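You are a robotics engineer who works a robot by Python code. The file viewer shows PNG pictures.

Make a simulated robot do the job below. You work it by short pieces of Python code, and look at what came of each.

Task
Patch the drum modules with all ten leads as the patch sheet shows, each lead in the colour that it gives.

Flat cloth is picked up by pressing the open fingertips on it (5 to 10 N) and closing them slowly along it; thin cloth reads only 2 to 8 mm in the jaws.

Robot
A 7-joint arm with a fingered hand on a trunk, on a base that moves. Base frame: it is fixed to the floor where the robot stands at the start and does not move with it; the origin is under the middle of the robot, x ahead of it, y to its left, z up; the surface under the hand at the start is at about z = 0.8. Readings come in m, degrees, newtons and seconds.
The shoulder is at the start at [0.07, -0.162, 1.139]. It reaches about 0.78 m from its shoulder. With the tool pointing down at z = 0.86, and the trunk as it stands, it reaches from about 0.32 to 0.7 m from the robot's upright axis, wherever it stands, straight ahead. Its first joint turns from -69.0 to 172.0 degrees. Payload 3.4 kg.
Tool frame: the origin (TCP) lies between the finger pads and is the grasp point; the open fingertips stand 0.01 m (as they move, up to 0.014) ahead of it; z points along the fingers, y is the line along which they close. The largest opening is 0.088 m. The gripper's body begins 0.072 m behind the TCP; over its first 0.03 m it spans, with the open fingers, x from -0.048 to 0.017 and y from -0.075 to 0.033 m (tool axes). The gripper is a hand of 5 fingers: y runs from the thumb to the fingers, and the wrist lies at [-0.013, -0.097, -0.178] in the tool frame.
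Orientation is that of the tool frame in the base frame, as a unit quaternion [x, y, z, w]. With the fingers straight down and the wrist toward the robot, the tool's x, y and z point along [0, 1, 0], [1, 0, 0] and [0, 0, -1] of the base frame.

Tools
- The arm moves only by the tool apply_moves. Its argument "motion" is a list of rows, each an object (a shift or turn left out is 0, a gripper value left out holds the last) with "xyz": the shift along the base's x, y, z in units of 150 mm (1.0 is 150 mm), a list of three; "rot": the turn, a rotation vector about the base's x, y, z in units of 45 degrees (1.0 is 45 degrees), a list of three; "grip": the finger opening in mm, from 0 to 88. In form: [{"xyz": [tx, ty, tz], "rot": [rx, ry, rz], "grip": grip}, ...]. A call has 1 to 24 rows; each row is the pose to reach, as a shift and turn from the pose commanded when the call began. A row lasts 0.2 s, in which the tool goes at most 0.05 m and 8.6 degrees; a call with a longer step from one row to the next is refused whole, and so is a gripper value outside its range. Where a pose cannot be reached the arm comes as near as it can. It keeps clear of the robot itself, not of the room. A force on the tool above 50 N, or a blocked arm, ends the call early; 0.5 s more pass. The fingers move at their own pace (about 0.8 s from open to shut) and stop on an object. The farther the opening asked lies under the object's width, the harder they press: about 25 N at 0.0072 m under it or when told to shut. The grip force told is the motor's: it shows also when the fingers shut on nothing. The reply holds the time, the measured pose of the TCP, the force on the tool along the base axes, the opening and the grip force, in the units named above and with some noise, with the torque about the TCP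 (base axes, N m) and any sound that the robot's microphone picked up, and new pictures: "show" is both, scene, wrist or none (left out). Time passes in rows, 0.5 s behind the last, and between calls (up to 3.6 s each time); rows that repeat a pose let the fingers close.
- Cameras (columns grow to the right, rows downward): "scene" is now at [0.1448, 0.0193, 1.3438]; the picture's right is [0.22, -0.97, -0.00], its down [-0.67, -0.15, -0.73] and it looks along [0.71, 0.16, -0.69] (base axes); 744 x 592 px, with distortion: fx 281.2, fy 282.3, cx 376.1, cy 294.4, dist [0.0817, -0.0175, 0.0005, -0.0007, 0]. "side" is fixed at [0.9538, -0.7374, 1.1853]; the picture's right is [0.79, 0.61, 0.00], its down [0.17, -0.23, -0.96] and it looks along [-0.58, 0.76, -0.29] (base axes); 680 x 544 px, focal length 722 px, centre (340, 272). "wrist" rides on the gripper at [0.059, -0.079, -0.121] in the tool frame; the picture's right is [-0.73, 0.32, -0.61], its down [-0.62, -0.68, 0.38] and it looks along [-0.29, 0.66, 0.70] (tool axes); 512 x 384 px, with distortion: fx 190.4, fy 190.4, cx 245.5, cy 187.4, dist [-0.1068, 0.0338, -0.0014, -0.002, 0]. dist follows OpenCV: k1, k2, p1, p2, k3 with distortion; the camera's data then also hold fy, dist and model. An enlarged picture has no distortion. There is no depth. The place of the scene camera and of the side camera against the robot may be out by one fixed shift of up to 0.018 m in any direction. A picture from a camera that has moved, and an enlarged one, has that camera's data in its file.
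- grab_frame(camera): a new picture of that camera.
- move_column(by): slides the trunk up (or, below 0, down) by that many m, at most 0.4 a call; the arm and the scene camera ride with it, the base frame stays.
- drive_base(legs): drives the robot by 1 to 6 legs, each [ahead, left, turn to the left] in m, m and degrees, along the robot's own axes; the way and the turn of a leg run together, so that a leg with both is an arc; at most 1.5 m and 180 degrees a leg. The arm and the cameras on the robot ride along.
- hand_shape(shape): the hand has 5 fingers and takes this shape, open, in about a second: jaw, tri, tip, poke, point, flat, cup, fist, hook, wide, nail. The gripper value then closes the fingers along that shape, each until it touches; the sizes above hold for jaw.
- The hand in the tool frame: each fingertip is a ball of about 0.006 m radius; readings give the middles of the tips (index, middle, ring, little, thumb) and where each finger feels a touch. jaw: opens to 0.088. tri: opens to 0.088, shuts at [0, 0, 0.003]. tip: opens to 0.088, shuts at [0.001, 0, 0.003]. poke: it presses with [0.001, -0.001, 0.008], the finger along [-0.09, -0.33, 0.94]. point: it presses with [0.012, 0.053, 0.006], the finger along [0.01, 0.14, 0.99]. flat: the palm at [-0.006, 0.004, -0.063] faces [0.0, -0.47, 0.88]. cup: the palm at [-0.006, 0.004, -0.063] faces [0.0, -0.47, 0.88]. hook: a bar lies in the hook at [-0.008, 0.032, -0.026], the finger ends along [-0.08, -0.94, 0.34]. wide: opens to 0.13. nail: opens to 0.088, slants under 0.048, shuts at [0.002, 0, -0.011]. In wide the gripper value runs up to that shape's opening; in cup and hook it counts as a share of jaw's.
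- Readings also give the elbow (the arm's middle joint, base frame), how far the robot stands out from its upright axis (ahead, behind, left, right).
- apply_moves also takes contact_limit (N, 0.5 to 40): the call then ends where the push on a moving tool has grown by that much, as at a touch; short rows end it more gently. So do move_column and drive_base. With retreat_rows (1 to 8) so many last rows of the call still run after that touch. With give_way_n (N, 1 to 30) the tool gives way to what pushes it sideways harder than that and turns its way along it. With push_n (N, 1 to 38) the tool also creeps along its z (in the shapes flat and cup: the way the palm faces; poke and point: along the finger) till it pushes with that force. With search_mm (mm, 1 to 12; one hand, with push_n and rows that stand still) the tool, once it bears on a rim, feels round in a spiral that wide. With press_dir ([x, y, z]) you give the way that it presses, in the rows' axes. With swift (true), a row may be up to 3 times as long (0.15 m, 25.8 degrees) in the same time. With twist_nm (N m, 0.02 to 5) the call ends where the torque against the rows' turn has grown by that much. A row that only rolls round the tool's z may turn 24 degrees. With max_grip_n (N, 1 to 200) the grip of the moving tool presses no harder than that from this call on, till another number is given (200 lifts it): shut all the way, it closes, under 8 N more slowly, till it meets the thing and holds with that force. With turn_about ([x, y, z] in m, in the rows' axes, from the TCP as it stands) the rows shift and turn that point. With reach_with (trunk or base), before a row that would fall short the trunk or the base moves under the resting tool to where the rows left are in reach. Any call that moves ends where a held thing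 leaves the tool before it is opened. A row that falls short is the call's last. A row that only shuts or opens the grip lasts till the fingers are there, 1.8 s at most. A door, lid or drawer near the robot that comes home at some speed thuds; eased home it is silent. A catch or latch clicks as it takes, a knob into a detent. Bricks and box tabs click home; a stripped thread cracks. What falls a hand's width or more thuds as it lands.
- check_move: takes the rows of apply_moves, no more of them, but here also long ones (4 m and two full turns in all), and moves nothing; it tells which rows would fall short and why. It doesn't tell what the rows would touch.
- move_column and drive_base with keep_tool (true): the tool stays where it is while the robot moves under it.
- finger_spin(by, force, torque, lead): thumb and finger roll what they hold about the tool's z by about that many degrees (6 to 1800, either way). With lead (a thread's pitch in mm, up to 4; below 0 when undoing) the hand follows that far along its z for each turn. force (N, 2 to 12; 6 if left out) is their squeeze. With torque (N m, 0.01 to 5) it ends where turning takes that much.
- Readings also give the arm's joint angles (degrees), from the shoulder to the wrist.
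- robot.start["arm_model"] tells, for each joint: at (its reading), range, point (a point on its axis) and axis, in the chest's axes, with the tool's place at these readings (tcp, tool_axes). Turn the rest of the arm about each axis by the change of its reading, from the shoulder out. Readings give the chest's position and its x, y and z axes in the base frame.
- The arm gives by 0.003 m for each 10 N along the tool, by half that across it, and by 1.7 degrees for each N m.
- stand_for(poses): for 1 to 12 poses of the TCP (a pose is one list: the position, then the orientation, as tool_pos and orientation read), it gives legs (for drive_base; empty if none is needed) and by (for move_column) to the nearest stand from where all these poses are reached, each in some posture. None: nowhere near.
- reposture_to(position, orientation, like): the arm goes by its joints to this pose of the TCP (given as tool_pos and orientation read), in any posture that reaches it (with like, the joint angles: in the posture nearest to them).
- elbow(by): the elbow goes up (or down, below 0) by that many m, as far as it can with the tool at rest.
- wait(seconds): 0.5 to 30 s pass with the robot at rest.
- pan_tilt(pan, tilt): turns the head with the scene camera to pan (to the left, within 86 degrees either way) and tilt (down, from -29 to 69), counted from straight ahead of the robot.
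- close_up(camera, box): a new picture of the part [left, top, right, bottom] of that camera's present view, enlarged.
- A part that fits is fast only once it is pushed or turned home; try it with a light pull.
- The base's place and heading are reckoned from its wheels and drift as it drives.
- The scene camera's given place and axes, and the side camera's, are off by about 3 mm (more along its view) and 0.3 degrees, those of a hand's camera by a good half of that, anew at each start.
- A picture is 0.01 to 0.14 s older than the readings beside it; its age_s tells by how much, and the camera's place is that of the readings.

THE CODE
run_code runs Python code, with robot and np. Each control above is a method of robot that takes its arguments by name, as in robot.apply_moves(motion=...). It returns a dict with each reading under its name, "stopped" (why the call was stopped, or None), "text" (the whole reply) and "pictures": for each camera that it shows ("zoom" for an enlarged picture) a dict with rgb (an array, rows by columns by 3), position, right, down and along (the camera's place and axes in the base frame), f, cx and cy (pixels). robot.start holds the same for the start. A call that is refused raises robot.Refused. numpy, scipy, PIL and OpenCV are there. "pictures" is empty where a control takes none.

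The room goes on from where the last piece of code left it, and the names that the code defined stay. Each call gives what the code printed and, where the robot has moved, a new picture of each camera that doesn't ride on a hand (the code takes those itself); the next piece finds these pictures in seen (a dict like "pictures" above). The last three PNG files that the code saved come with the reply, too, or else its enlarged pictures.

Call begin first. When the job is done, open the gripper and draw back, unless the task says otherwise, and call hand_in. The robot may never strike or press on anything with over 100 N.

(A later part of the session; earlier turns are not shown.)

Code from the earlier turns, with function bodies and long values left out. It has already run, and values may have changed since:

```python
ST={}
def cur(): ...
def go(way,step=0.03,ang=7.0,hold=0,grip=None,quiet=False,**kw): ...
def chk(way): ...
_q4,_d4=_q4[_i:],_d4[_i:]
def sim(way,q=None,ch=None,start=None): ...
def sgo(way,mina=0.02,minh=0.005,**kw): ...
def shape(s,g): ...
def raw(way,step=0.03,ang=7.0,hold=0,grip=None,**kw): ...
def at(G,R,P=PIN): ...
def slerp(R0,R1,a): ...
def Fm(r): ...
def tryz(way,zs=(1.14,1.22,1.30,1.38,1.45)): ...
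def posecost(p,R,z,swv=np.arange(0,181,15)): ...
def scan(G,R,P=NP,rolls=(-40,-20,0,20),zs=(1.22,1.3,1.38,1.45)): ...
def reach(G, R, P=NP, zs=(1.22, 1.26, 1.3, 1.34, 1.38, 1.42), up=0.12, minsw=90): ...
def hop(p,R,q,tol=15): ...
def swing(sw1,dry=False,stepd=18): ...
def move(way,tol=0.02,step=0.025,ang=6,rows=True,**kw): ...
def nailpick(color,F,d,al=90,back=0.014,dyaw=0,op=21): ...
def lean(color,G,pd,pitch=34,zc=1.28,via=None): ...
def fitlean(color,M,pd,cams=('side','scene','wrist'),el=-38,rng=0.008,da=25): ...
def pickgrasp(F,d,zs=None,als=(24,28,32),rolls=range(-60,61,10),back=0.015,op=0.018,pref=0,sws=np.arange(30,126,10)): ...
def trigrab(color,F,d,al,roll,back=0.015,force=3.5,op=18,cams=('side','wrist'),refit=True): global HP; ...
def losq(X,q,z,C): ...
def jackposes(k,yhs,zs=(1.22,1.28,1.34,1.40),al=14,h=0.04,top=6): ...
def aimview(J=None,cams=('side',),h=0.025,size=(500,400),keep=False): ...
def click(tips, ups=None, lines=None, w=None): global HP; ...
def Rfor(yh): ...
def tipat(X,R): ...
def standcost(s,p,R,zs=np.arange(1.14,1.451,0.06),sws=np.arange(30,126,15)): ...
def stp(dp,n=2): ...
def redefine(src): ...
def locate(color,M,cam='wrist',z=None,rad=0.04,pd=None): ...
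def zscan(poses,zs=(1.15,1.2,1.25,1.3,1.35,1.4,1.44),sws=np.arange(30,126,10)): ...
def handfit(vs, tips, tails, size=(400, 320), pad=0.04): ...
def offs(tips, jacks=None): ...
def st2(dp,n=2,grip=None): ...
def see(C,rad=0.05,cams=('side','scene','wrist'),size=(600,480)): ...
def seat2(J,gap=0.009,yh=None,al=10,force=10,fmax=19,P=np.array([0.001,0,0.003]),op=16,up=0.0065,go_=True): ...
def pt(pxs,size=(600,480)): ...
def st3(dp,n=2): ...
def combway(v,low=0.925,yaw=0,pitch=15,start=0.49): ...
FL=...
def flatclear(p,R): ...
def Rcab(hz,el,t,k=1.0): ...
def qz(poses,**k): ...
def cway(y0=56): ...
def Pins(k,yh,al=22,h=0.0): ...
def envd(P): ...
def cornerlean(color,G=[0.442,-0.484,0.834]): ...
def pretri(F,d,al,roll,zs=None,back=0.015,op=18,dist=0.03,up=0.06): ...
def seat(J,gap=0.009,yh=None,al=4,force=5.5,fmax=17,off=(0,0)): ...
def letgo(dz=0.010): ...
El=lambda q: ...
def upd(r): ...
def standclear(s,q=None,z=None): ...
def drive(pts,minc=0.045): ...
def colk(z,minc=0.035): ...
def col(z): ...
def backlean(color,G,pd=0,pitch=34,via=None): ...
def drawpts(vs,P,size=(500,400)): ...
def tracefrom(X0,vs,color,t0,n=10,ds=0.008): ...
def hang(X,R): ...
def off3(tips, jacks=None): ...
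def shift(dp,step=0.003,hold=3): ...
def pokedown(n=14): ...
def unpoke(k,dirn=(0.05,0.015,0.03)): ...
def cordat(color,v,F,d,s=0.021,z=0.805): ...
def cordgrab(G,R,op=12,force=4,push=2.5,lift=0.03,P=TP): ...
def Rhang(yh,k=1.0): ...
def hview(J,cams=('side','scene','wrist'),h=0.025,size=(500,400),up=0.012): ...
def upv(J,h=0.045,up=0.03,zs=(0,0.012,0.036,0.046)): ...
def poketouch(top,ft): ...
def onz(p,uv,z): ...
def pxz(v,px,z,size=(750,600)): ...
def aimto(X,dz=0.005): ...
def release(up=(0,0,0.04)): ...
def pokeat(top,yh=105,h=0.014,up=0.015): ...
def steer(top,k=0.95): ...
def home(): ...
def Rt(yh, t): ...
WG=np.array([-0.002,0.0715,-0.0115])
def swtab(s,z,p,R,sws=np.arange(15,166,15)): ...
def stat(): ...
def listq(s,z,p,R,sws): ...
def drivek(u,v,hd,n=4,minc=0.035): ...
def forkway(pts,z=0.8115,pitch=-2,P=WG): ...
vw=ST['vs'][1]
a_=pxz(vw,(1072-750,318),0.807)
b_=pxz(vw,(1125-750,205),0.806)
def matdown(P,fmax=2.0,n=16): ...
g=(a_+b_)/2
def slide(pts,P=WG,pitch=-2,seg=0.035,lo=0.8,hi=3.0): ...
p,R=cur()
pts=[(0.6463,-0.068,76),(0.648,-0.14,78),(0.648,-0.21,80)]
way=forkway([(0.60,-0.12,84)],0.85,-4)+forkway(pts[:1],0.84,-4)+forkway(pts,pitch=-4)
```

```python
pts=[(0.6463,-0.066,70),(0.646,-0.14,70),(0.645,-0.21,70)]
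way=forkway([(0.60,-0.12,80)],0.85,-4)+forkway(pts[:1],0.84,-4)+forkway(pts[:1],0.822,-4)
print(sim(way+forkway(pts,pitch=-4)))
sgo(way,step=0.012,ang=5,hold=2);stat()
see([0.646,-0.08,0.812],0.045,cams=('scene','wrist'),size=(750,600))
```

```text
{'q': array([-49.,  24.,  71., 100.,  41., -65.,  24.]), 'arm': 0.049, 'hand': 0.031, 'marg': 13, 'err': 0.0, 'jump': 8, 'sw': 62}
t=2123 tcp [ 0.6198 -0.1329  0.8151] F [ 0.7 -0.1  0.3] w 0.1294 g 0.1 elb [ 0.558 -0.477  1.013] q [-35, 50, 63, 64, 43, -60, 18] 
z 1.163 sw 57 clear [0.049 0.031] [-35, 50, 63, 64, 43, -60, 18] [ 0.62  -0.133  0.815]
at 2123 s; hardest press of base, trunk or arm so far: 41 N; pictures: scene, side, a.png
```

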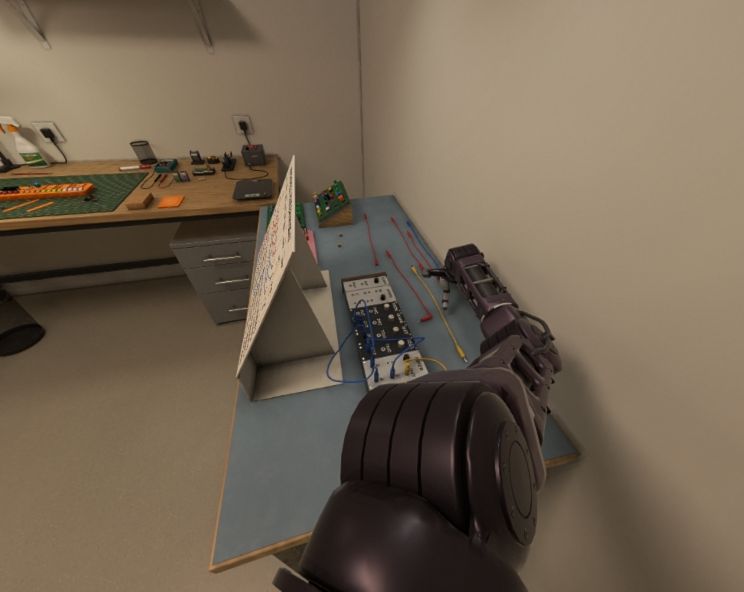

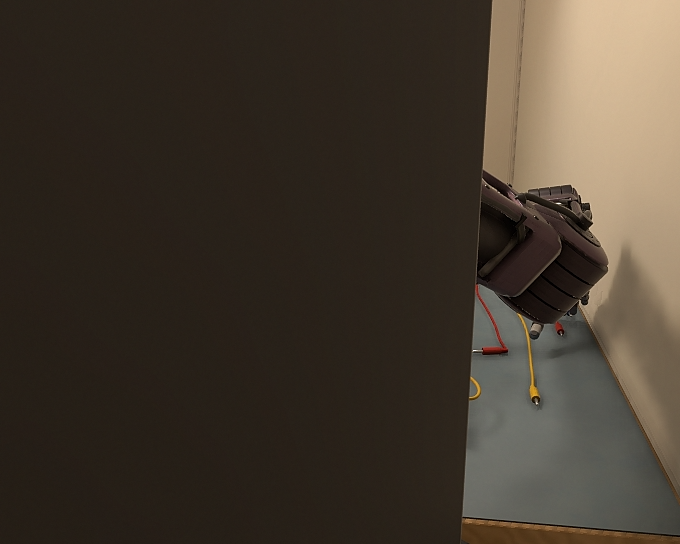

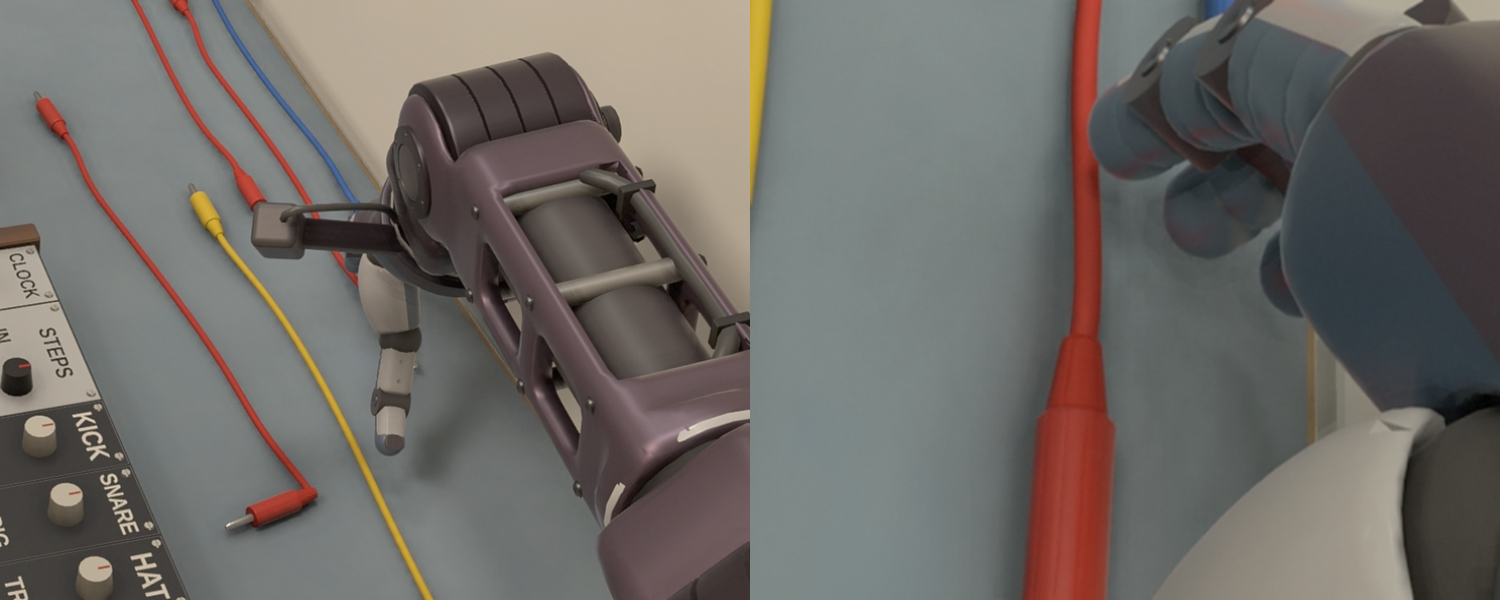

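```python
vw=ST['vs'][1];a_=pxz(vw,(1084-750,338),0.807);b_=pxz(vw,(1088-750,220),0.806);p,R=cur();print(a_,b_,p+R@WG)
g=(a_+b_)/2;p,R=ST['cmd'];shift([g[0]-(p+R@WG)[0],0,0]);matdown(WG)
slide([(g[0],-0.14,70),(0.646,-0.21,70)],pitch=-4);shift([0,0.004,0.035],step=0.008,hold=1)
see([0.6,-0.1,0.81],0.2,cams=('scene','wrist'),size=(750,600))
```

```text
[ 0.6446 -0.0836  0.807 ] [ 0.6447 -0.0668  0.806 ] [ 0.646  -0.0657  0.8218]
down [ 0.6436 -0.0651  0.811 ] [ 0.  -0.5  2.1] [False, True, False, False, False]
[ 0.643 -0.102  0.809] [-0.9  0.6  2. ]  | [ 0.644 -0.137  0.811] [ 0.2 -0.   2.3]  | [ 0.644 -0.141  0.811] [-0.2  0.   3.1]  | [ 0.646 -0.175  0.809] [0.1 0.4 0.5]  | [ 0.646 -0.209  0.81 ] [0.1 0.6 2.2]  | z 1.163 sw 62 clear [0.049 0.031] [-49, 24, 71, 99, 41, -65, 24] [ 0.62  -0.277  0.803]
at 2140 s; hardest press of base, trunk or arm so far: 41 N; pictures: scene, side, a.png
```

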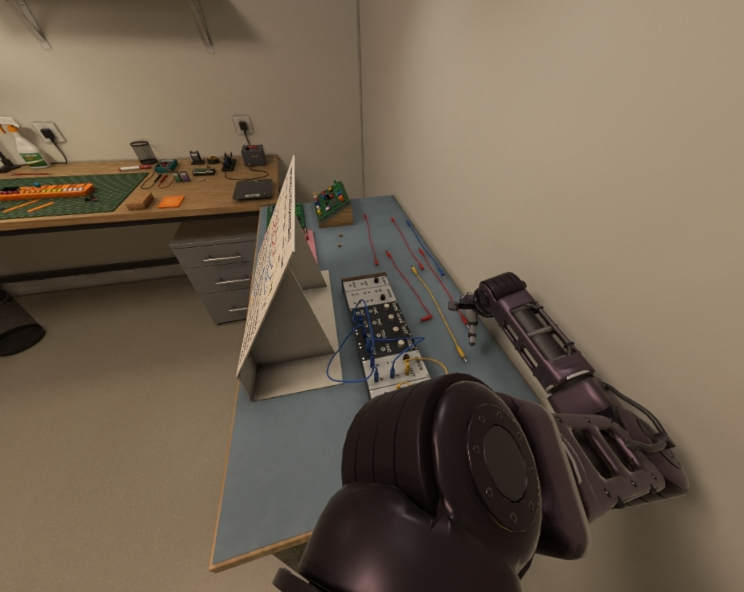

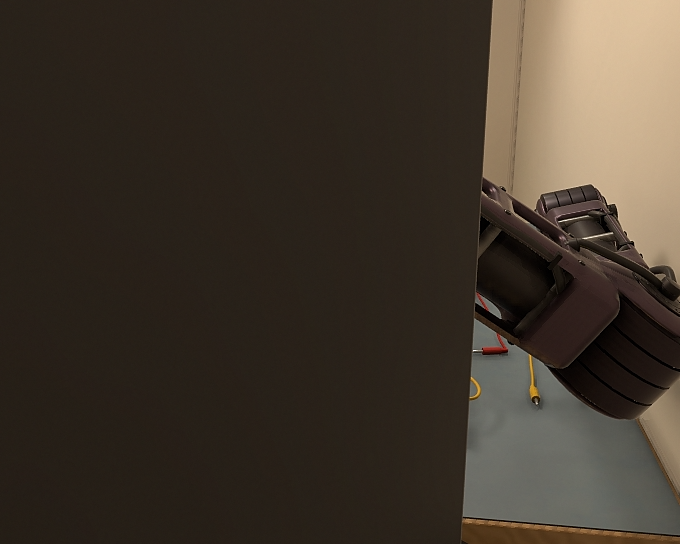

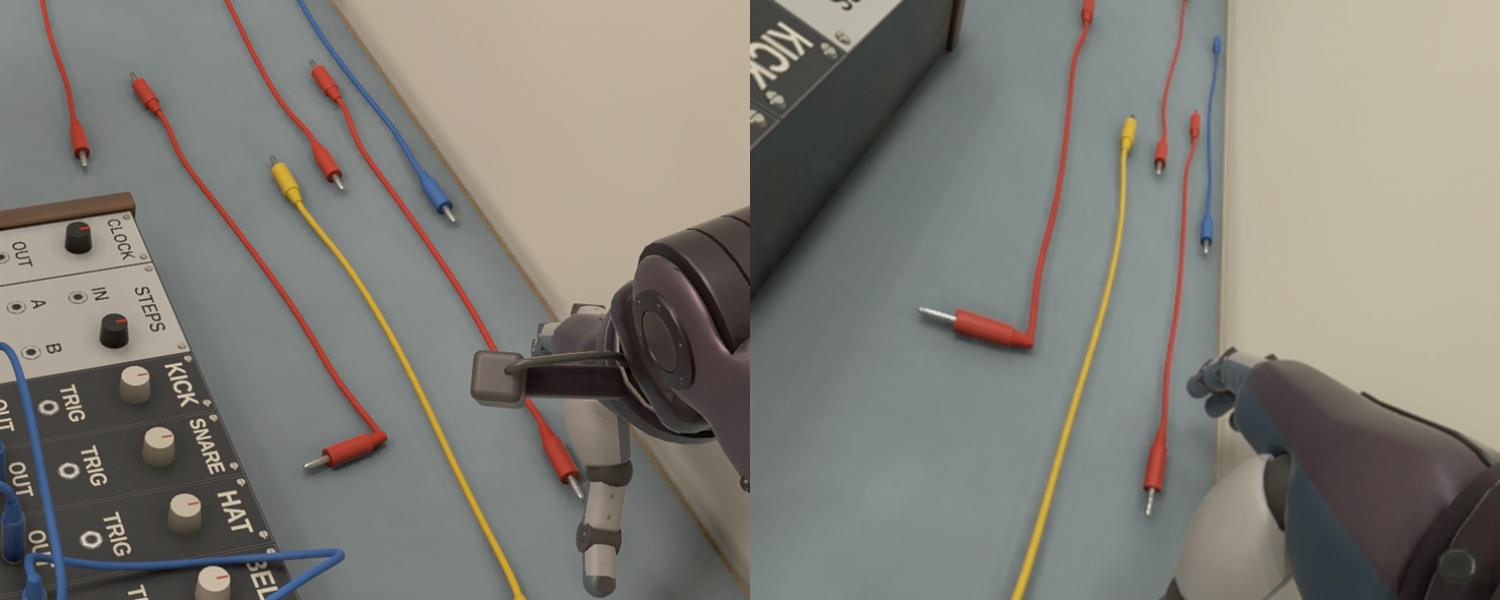

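```python
sgo(forkway([(0.62,-0.03,72)],0.85,-3),step=0.02,quiet=True);stat();colk(1.10);stat()
sgo(forkway([(0.618,0.02,72)],0.85,-3),step=0.02,quiet=True);stat();colk(1.05);stat()
pts=[(0.6172,0.055,72),(0.618,-0.03,74)]
way=forkway(pts[:1],0.84,-3)+forkway(pts[:1],0.824,-3)
print(sim(way),sim(way+forkway(pts,pitch=-3)),chk(way+forkway(pts,pitch=-3))[:300])
```

```text
z 1.164 sw 59 clear [0.072 0.056] [-32, 56, 59, 60, 45, -61, 20] [ 0.595 -0.097  0.843]
z 1.105 sw 57 clear [0.073 0.057] [-39, 59, 68, 66, 46, -69, 21] [ 0.597 -0.098  0.843]
z 1.105 sw 62 clear [0.075 0.059] [-25, 72, 50, 42, 53, -60, 14] [ 0.593 -0.047  0.842]
z 1.048 sw 57 clear [0.074 0.059] [-31, 74, 63, 46, 50, -68, 14] [ 0.593 -0.047  0.842]
{'q': array([ 46.,  79., -12.,  11.,  56., -56.,  -3.]), 'arm': 0.074, 'hand': 0.058, 'marg': 9, 'err': 0.0169, 'jump': 69, 'sw': -123} {'q': array([170., -23., -45.,   2.,  -2.,  81., -25.]), 'arm': 0.045, 'hand': 0.001, 'marg': 0, 'err': 1.3368, 'jump': 124, 'sw': -67} would fall short: row 1, 2, 3 (row 1: the arm is stretched; short by 0.017 m and 0.0 degrees; another posture of the arm reaches the last pose; with reach_with the robot looks for a place from which the rows are in reach)
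fingertips at the last pose, as now bent (base frame): [[0.499, 0.283, 0.808],
at 2148 s; hardest press of base, trunk or arm so far: 41 N; pictures: scene, side
```

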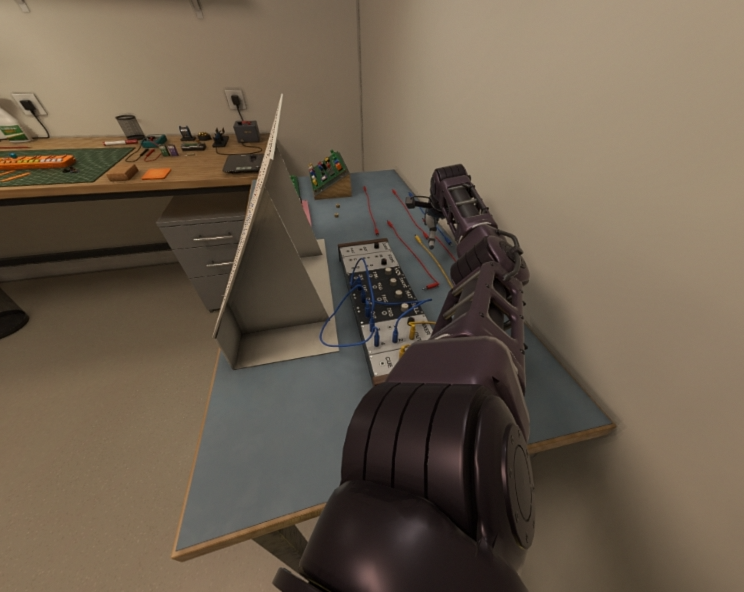

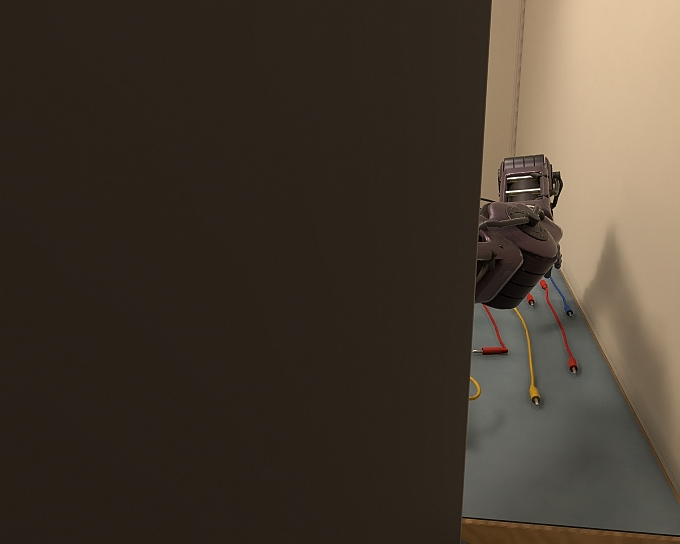

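```python
pts=[(0.6182,0.032,75),(0.619,-0.04,75)]
way=forkway(pts[:1],0.84,0)+forkway(pts[:1],0.826,0)
print(sim(way),sim(way+forkway(pts,0.816,pitch=0)),chk(way+forkway(pts,0.816,pitch=0))[:200])
sgo(way,step=0.008,hold=2);stat();see([0.618,0.025,0.812],0.04,cams=('side','wrist'),size=(750,600))
```

```text
{'q': array([-27.,  74.,  54.,  41.,  55., -59.,   9.]), 'arm': 0.067, 'hand': 0.055, 'marg': 20, 'err': 0.0, 'jump': 8, 'sw': 61} {'q': array([-41.,  56.,  73.,  73.,  46., -70.,  18.]), 'arm': 0.061, 'hand': 0.046, 'marg': 11, 'err': 0.0, 'jump': 14, 'sw': 55} every row is in reach
fingertips at the last pose, as now bent (base frame): [[0.505, 0.275, 0.812], [0.518, 0.28, 0.811], [0.531, 0.285, 0.815], [0.548, 0.284, 0.833], [0.551, 0.142, 0.814]]
t=2149 tcp [ 0.5977 -0.0347  0.8146] F [0.4 1.2 0.9] w 0.1293 g 0.1 elb [ 0.523 -0.391  0.981] q [-26, 74, 54, 41, 54, -59, 9] 
z 1.048 sw 60 clear [0.068 0.056] [-26, 74, 54, 41, 54, -59, 9] [ 0.598 -0.035  0.815]
at 2149 s; hardest press of base, trunk or arm so far: 41 N; pictures: scene, side, a.png
```

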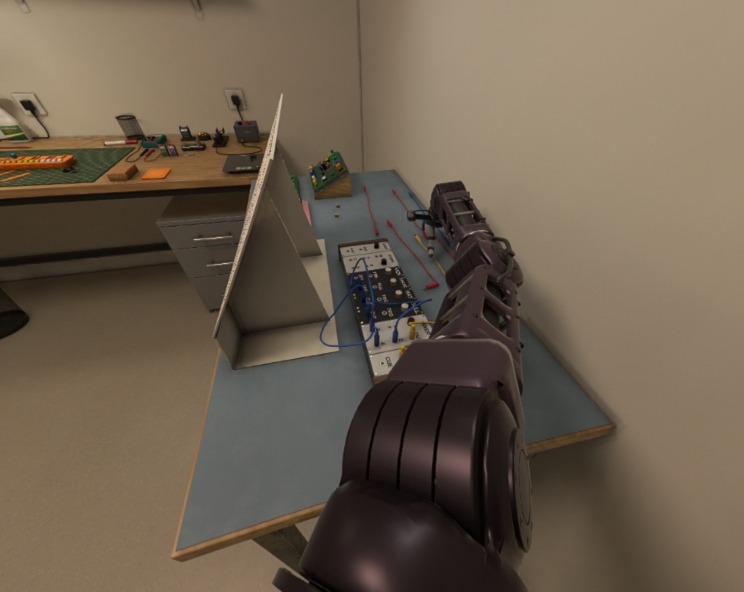

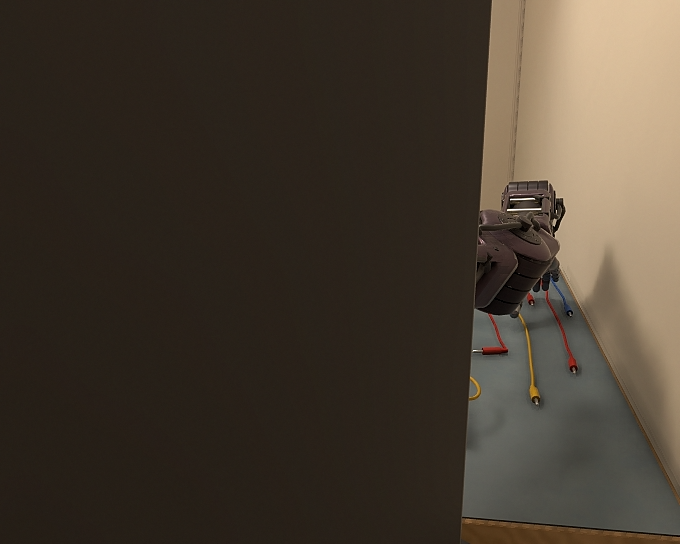

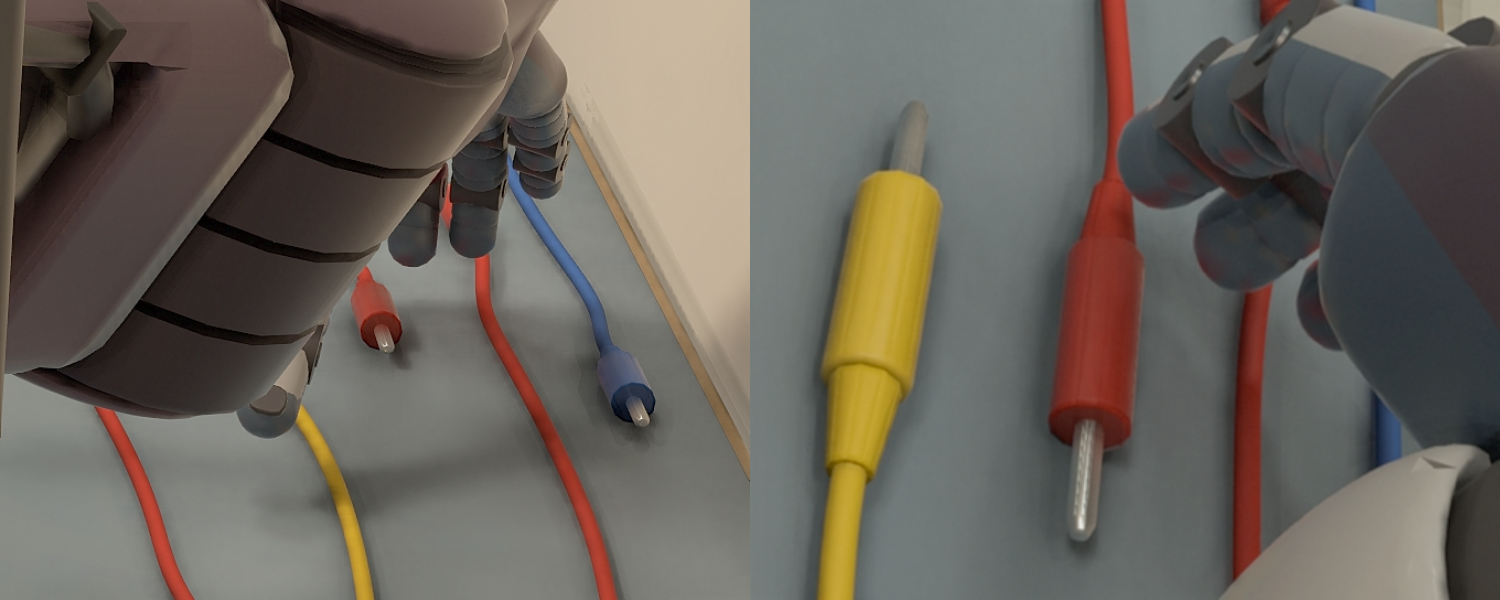

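```python
vw=ST['vs'][1];a_=pxz(vw,(1090-750,425),0.807);b_=pxz(vw,(1109-750,245),0.807);p,R=cur();print(a_,b_,p+R@WG)
g=0.3*a_+0.7*b_;p,R=ST['cmd'];shift([g[0]-(p+R@WG)[0],0,0]);shift([0,0,-0.005])
for i in range(10):
    r=shift([0,0,-0.001],hold=1)
    if Fm(r)[2]>1.8: break
p,R=cur();print((p+R@WG).round(4),Fm(r).round(1),[t is not None for t in r.get('touch') or []])
p,R=ST['cmd'];X=p+R@WG;slide([(X[0]+0.001,X[1]-0.03,75)],pitch=0);see([0.618,0.0,0.812],0.05,cams=('side','wrist'),size=(750,600))
```

```text
[0.6186 0.011  0.807 ] [0.6189 0.0369 0.807 ] [0.6184 0.0338 0.8259]
[0.6184 0.0346 0.8135] [0.1 0.  3.3] [True, True, False, False, False]
[0.62  0.003 0.814] [-0.3  1.1  0.5]  | z 1.048 sw 56 clear [0.063 0.045] [-34, 64, 66, 56, 48, -64, 13] [ 0.599 -0.066  0.802]
at 2159 s; hardest press of base, trunk or arm so far: 41 N; pictures: scene, side, a.png
```

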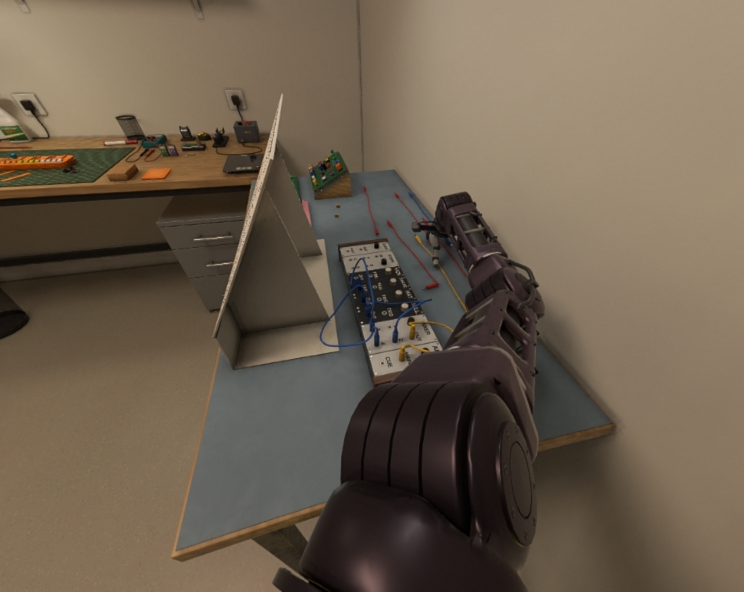

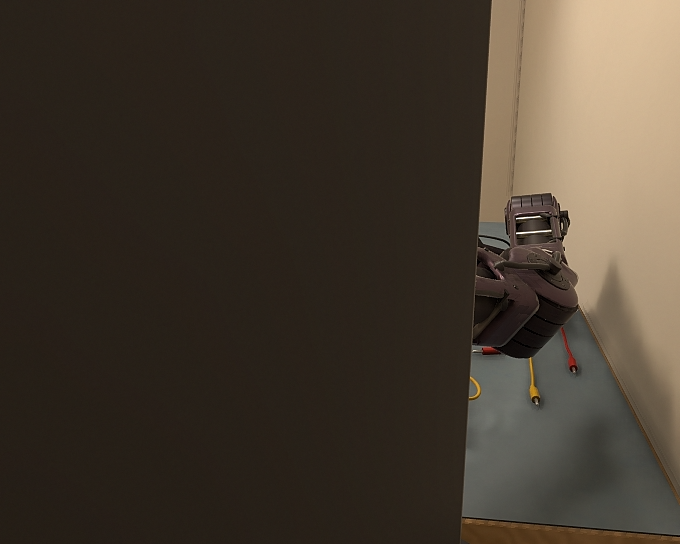

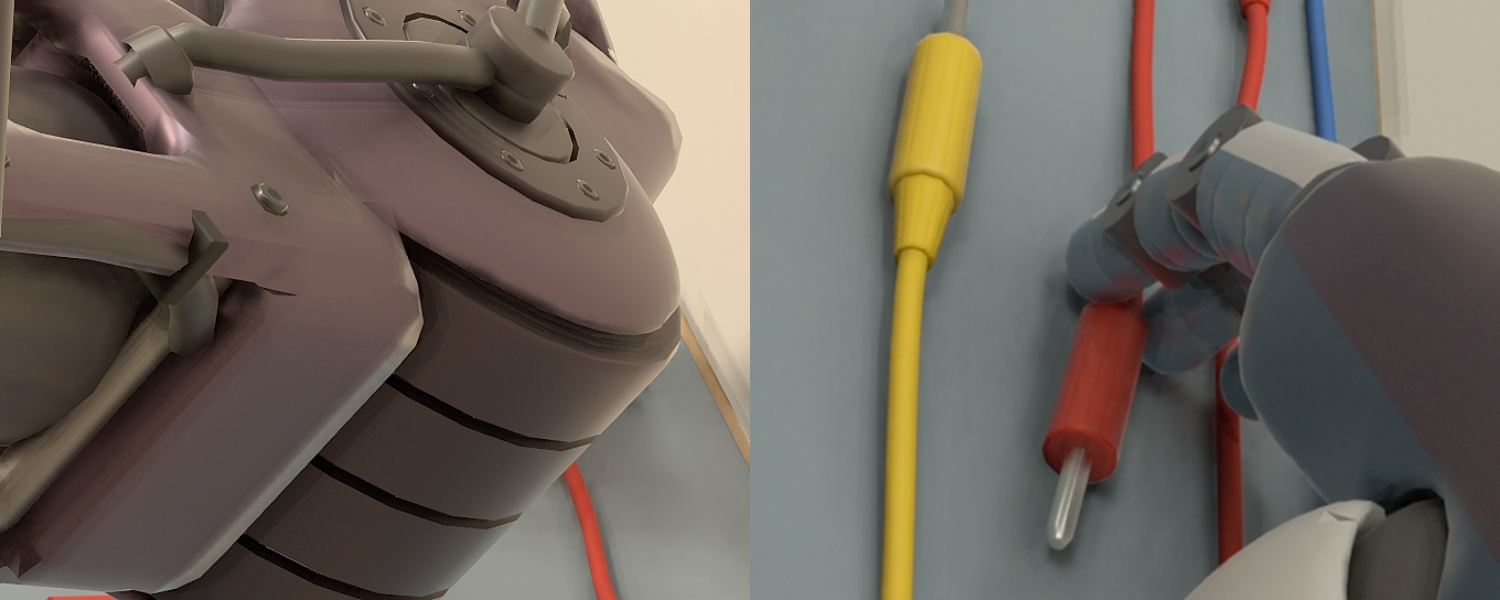

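```python
slide([(0.621,-0.06,78)],pitch=-3,lo=1.0);shift([0,0.004,0.03],step=0.008,hold=1)
sgo(forkway([(0.56,0.01,85)],0.89,-3),step=0.015,quiet=True);stat()
shape('flat',30);print(np.array(ST['r']['fingertips']).round(4))
FG=np.array([0.0,0.081,-0.0185])
for pitch in (0,-3):
  for yh in (80,88):
    pts=[(0.4785,0.084,yh),(0.505,0.05,yh+5)]
    way=forkway(pts[:1],0.87,pitch,FG)+forkway(pts[:1],0.83,pitch,FG)+forkway(pts,0.813,pitch,FG);print(pitch,yh,sim(way),chk(way)[:120])
```

```text
[ 0.62  -0.03   0.813] [0.3 1.  2. ]  | [ 0.621 -0.058  0.812] [-0.3  0.7  1.9]  | z 1.048 sw 54 clear [0.053 0.047] [-43, 54, 77, 75, 49, -74, 13] [ 0.604 -0.128  0.804]
z 1.046 sw 58 clear [0.096 0.099] [-45, 73, 76, 58, 59, -74, 8] [ 0.55  -0.059  0.881]
[[ 0.0101  0.0806 -0.0202]
 [-0.0087  0.0882 -0.0158]
 [-0.0282  0.0817 -0.0202]
 [-0.0465  0.0637 -0.0301]
 [ 0.0344  0.0464 -0.0389]]
0 80 {'q': array([-45.,  79.,  44.,  56.,  71., -49.,  23.]), 'arm': 0.071, 'hand': -0.007, 'marg': 1, 'err': 0.0, 'jump': 20, 'sw': 88} every row is in reach
fingertips at the last pose, as now bent (base frame): [[0.358, 0.289, 0.81], [0.371, 0.305, 0.806
0 88 {'q': array([-44.,  78.,  44.,  50.,  81., -47.,   5.]), 'arm': 0.071, 'hand': -0.0, 'marg': 0, 'err': 0.0, 'jump': 27, 'sw': 87} every row is in reach
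fingertips at the last pose, as now bent (base frame): [[0.359, 0.288, 0.81], [0.369, 0.306, 0.806
-3 80 {'q': array([ -5., 100., -39.,  52., 119., -31.,  15.]), 'arm': 0.08, 'hand': -0.002, 'marg': 0, 'err': 0.0, 'jump': 42, 'sw': 135} every row is in reach
fingertips at the last pose, as now bent (base frame): [[0.358, 0.289, 0.81], [0.371, 0.305, 0.806
-3 88 {'q': array([-22., 102., -36.,  46., 156., -29., -17.]), 'arm': 0.083, 'hand': 0.004, 'marg': 0, 'err': 0.0153, 'jump': 39, 'sw': 149} every row is in reach
fingertips at the last pose, as now bent (base frame): [[0.358, 0.288, 0.81], [0.37, 0.305, 0.806]
at 2174 s; hardest press of base, trunk or arm so far: 41 N; pictures: scene, side
```

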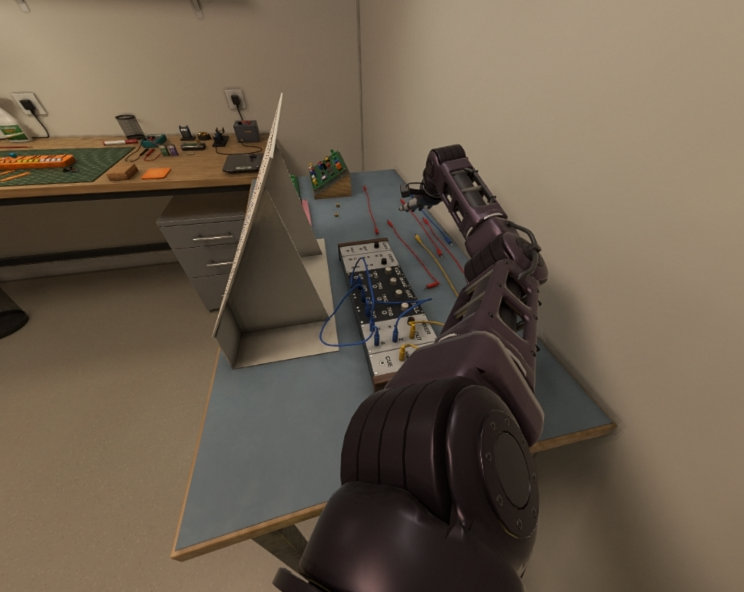

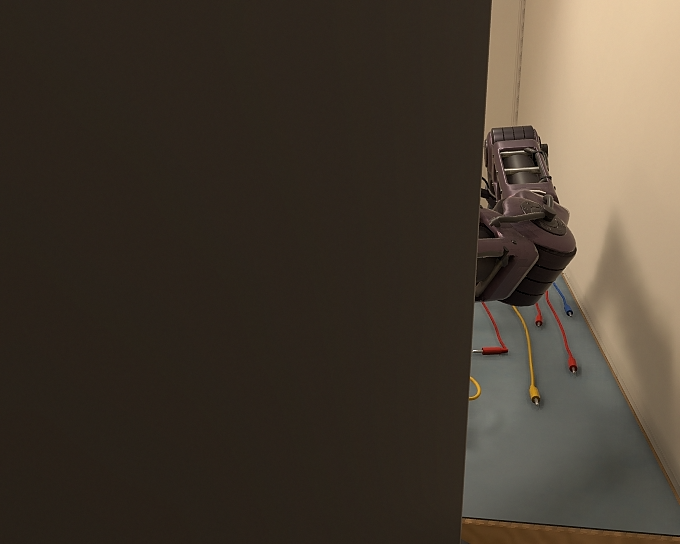

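```python
print((FL*1e3).round().astype(int).tolist()[::6])
for pitch,yh in [(0,86),(-2,84),(2,90)]:
    pts=[(0.4785,0.084,yh),(0.505,0.05,yh+8)]
    way=forkway([(0.52,0.05,yh)],0.87,8,FG)+forkway([(0.485,0.08,yh)],0.85,5,FG)+forkway(pts[:1],0.828,pitch,FG)+forkway(pts,0.813,pitch,FG)
    print(pitch,yh,sim(way),chk(way)[:60].replace('\n',' '));print([flatclear(*w) for w in way[-2:]])
```

```text
[[8, 4, -68], [9, 45, -40], [-7, 4, -68], [-8, 50, -40], [-22, 4, -68], [-26, 47, -41], [-37, 4, -68], [-42, 36, -48], [27, 4, -68], [30, 28, -52], [-6, 4, -63], [-11, -63, -140]]
0 86 {'q': array([-40.,  78.,  43.,  49.,  80., -49.,   2.]), 'arm': 0.071, 'hand': -0.001, 'marg': 4, 'err': 0.0, 'jump': 38, 'sw': 84} every row is in reach fingertips at the last pose, as now be
[{'sheet': 139, 'knob': 45, 'case': 20, 'plug': 176}, {'sheet': 164, 'knob': 35, 'case': -1, 'plug': 194}]
-2 84 {'q': array([-36.,  79.,  40.,  48.,  78., -51.,   5.]), 'arm': 0.077, 'hand': 0.0, 'marg': 0, 'err': 0.0, 'jump': 43, 'sw': 84} every row is in reach fingertips at the last pose, as now be
[{'sheet': 138, 'knob': 47, 'case': 24, 'plug': 180}, {'sheet': 163, 'knob': 35, 'case': 3, 'plug': 193}]
2 90 {'q': array([-41.,  77.,  43.,  48.,  85., -46.,  -6.]), 'arm': 0.065, 'hand': 0.002, 'marg': 7, 'err': 0.0, 'jump': 37, 'sw': 85} every row is in reach fingertips at the last pose, as now be
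[{'sheet': 140, 'knob': 46, 'case': 17, 'plug': 178}, {'sheet': 167, 'knob': 38, 'case': -2, 'plug': 200}]
at 2174 s; hardest press of base, trunk or arm so far: 41 N; pictures: scene, side
```

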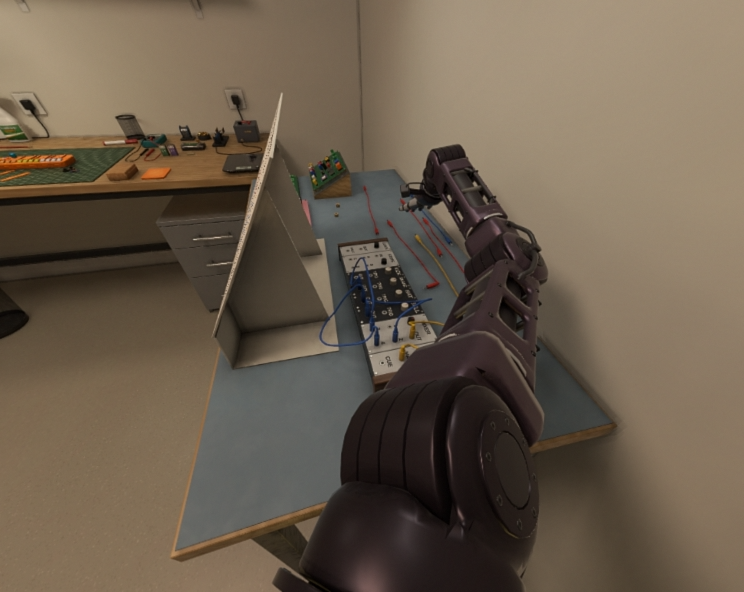

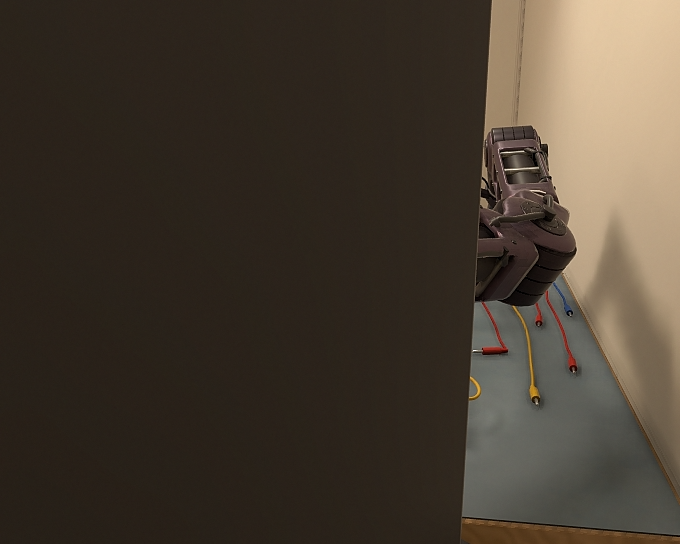

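```python
yh=88;pitch=0
way=forkway([(0.52,0.05,yh)],0.87,8,FG)+forkway([(0.485,0.08,yh)],0.85,5,FG)+forkway([(0.4785,0.084,yh)],0.828,pitch,FG)
r=go(way,step=0.01,ang=3,hold=2,contact_limit=6);stat();print(flatclear(*cur()))
see([0.48,0.07,0.815],0.06,cams=('scene','wrist'),size=(750,600))
```

```text
t=2180 tcp [0.4757 0.0071 0.8102] F [-0.8 -0.3 -0.6] w 0.0000 g 0.1 elb [ 0.469 -0.346  1.056] q [-55, 98, 18, 38, 120, -35, 6] 
z 1.048 sw 127 clear [0.086 0.016] [-55, 98, 18, 38, 120, -35, 6] [0.476 0.007 0.81 ]
{'sheet': 144, 'knob': 58, 'case': 34, 'plug': 191}
at 2180 s; hardest press of base, trunk or arm so far: 41 N; pictures: scene, side, a.png
```

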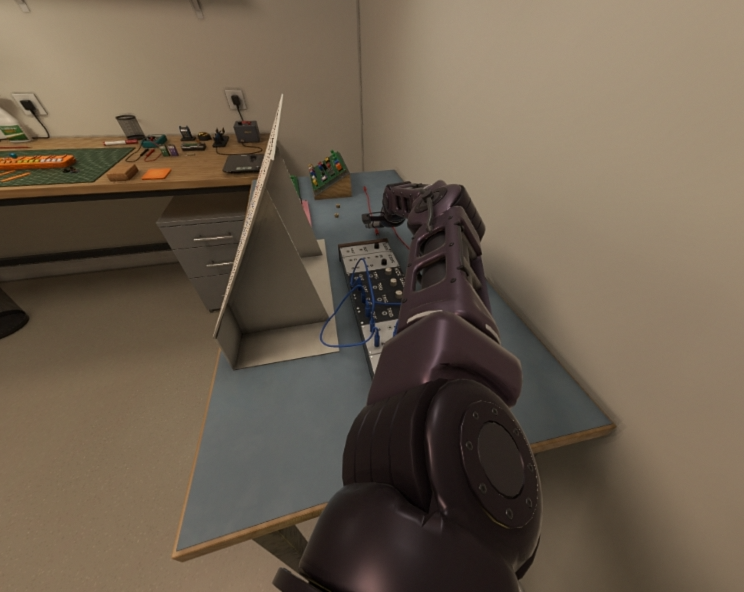

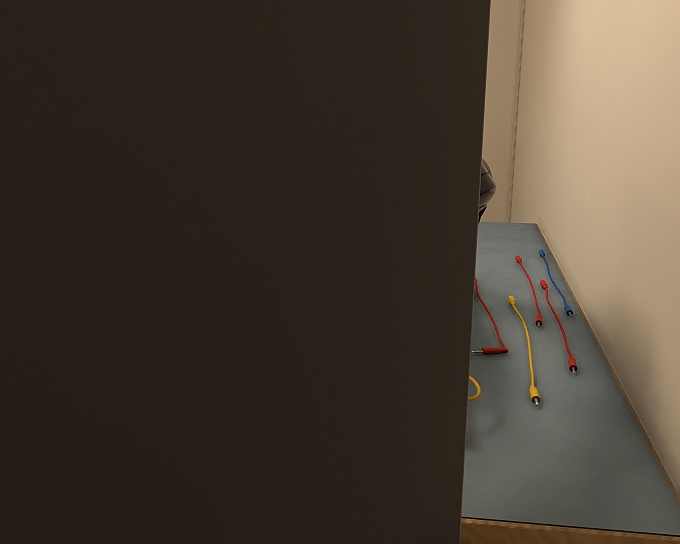

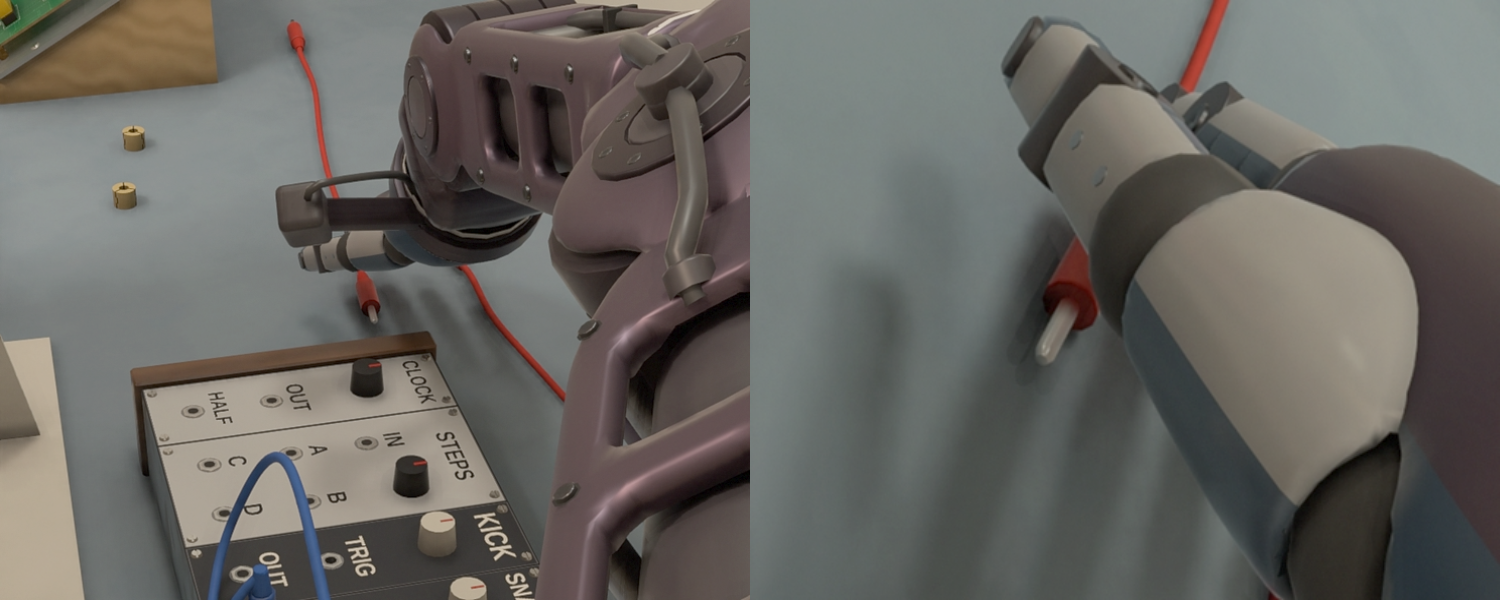

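```python
vw=ST['vs'][1];a_=pxz(vw,(1070-750,305),0.807);b_=pxz(vw,(1043-750,358),0.807);p,R=cur();print(a_,b_,p+R@FG)
g=a_+(a_-b_)/np.linalg.norm(a_-b_)*0.012;print(g)
p,R=ST['cmd'];X=p+R@FG;shift([g[0]-X[0],min(0,g[1]-X[1]),0]);shift([0,0,-0.009])
for i in range(12):
    r=shift([0,0,-0.001],hold=1)
    if Fm(r)[2]>1.8: break
p,R=cur();print((p+R@FG).round(4),Fm(r).round(1),r.get('touch'),flatclear(p,R))
```

```text
[0.4757 0.0704 0.807 ] [0.4744 0.057  0.807 ] [0.4782 0.0881 0.8288]
[0.4768 0.0824 0.807 ]
[0.4759 0.0868 0.8131] [0.2 0.8 1.8] [[0.0047, 0.0809, -0.0194], [-0.0075, 0.0885, -0.014], None, None, None] {'sheet': 138, 'knob': 48, 'case': 23, 'plug': 181}
at 2187 s; hardest press of base, trunk or arm so far: 41 N; pictures: scene, side
```

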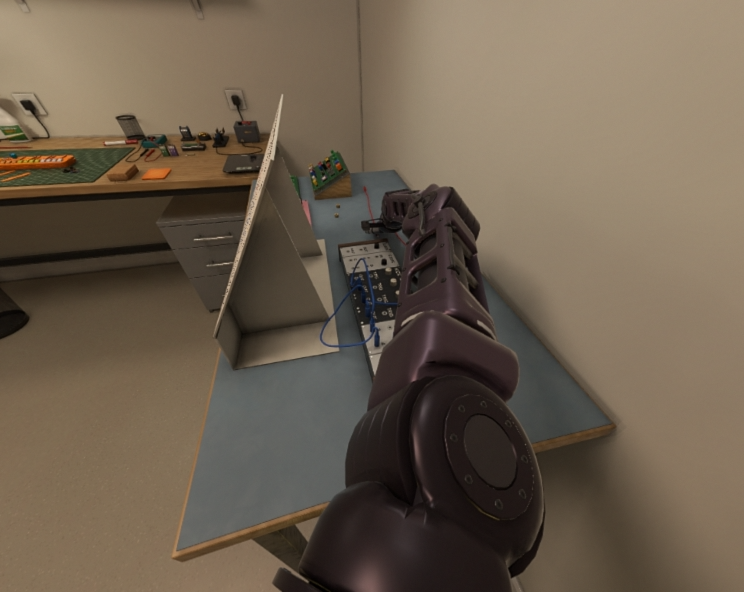

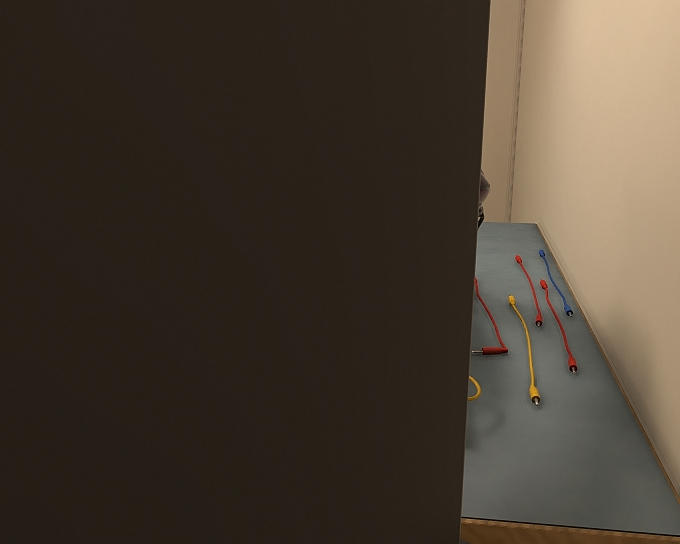

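```python
p,R=ST['cmd'];X=p+R@FG
for (x,y,yh,pi) in [(0.487,0.074,90,-3),(0.497,0.062,93,-6),(0.505,0.048,96,-9)]:
    w=at([x,y,X[2]],Rt(yh,pi),FG);fc=flatclear(*w);assert fc['case']>8,fc
    r=raw([w],step=0.004,ang=1.5,hold=1,contact_limit=6);pm,Rm=cur();print((pm+Rm@FG).round(4),Fm(r).round(1),[t is not None for t in r.get('touch') or []],fc['case'],r['stopped'])
    if r['stopped']: break
    f=Fm(r)[2];X[2]+=0.0008 if f>3 else -0.0008 if f<1 else 0
shift([0,0.0,0.03],step=0.006,hold=1);stat();see([0.51,0.05,0.815],0.09,cams=('scene','wrist'),size=(750,600))
```

```text
[0.4866 0.0776 0.812 ] [-0.3  0.3  2.8] [True, True, False, False, False] 21 None
[0.4975 0.0657 0.8127] [ 1.1 -0.3  0.3] [False, True, False, False, False] 15 None
[0.5055 0.0526 0.8124] [-1.   0.6  2.6] [False, True, False, False, False] 9 None
z 1.048 sw 101 clear [0.117 0.038] [-41, 91, 30, 33, 105, -57, -10] [ 0.514 -0.031  0.835]
at 2194 s; hardest press of base, trunk or arm so far: 41 N; pictures: scene, side, a.png
```

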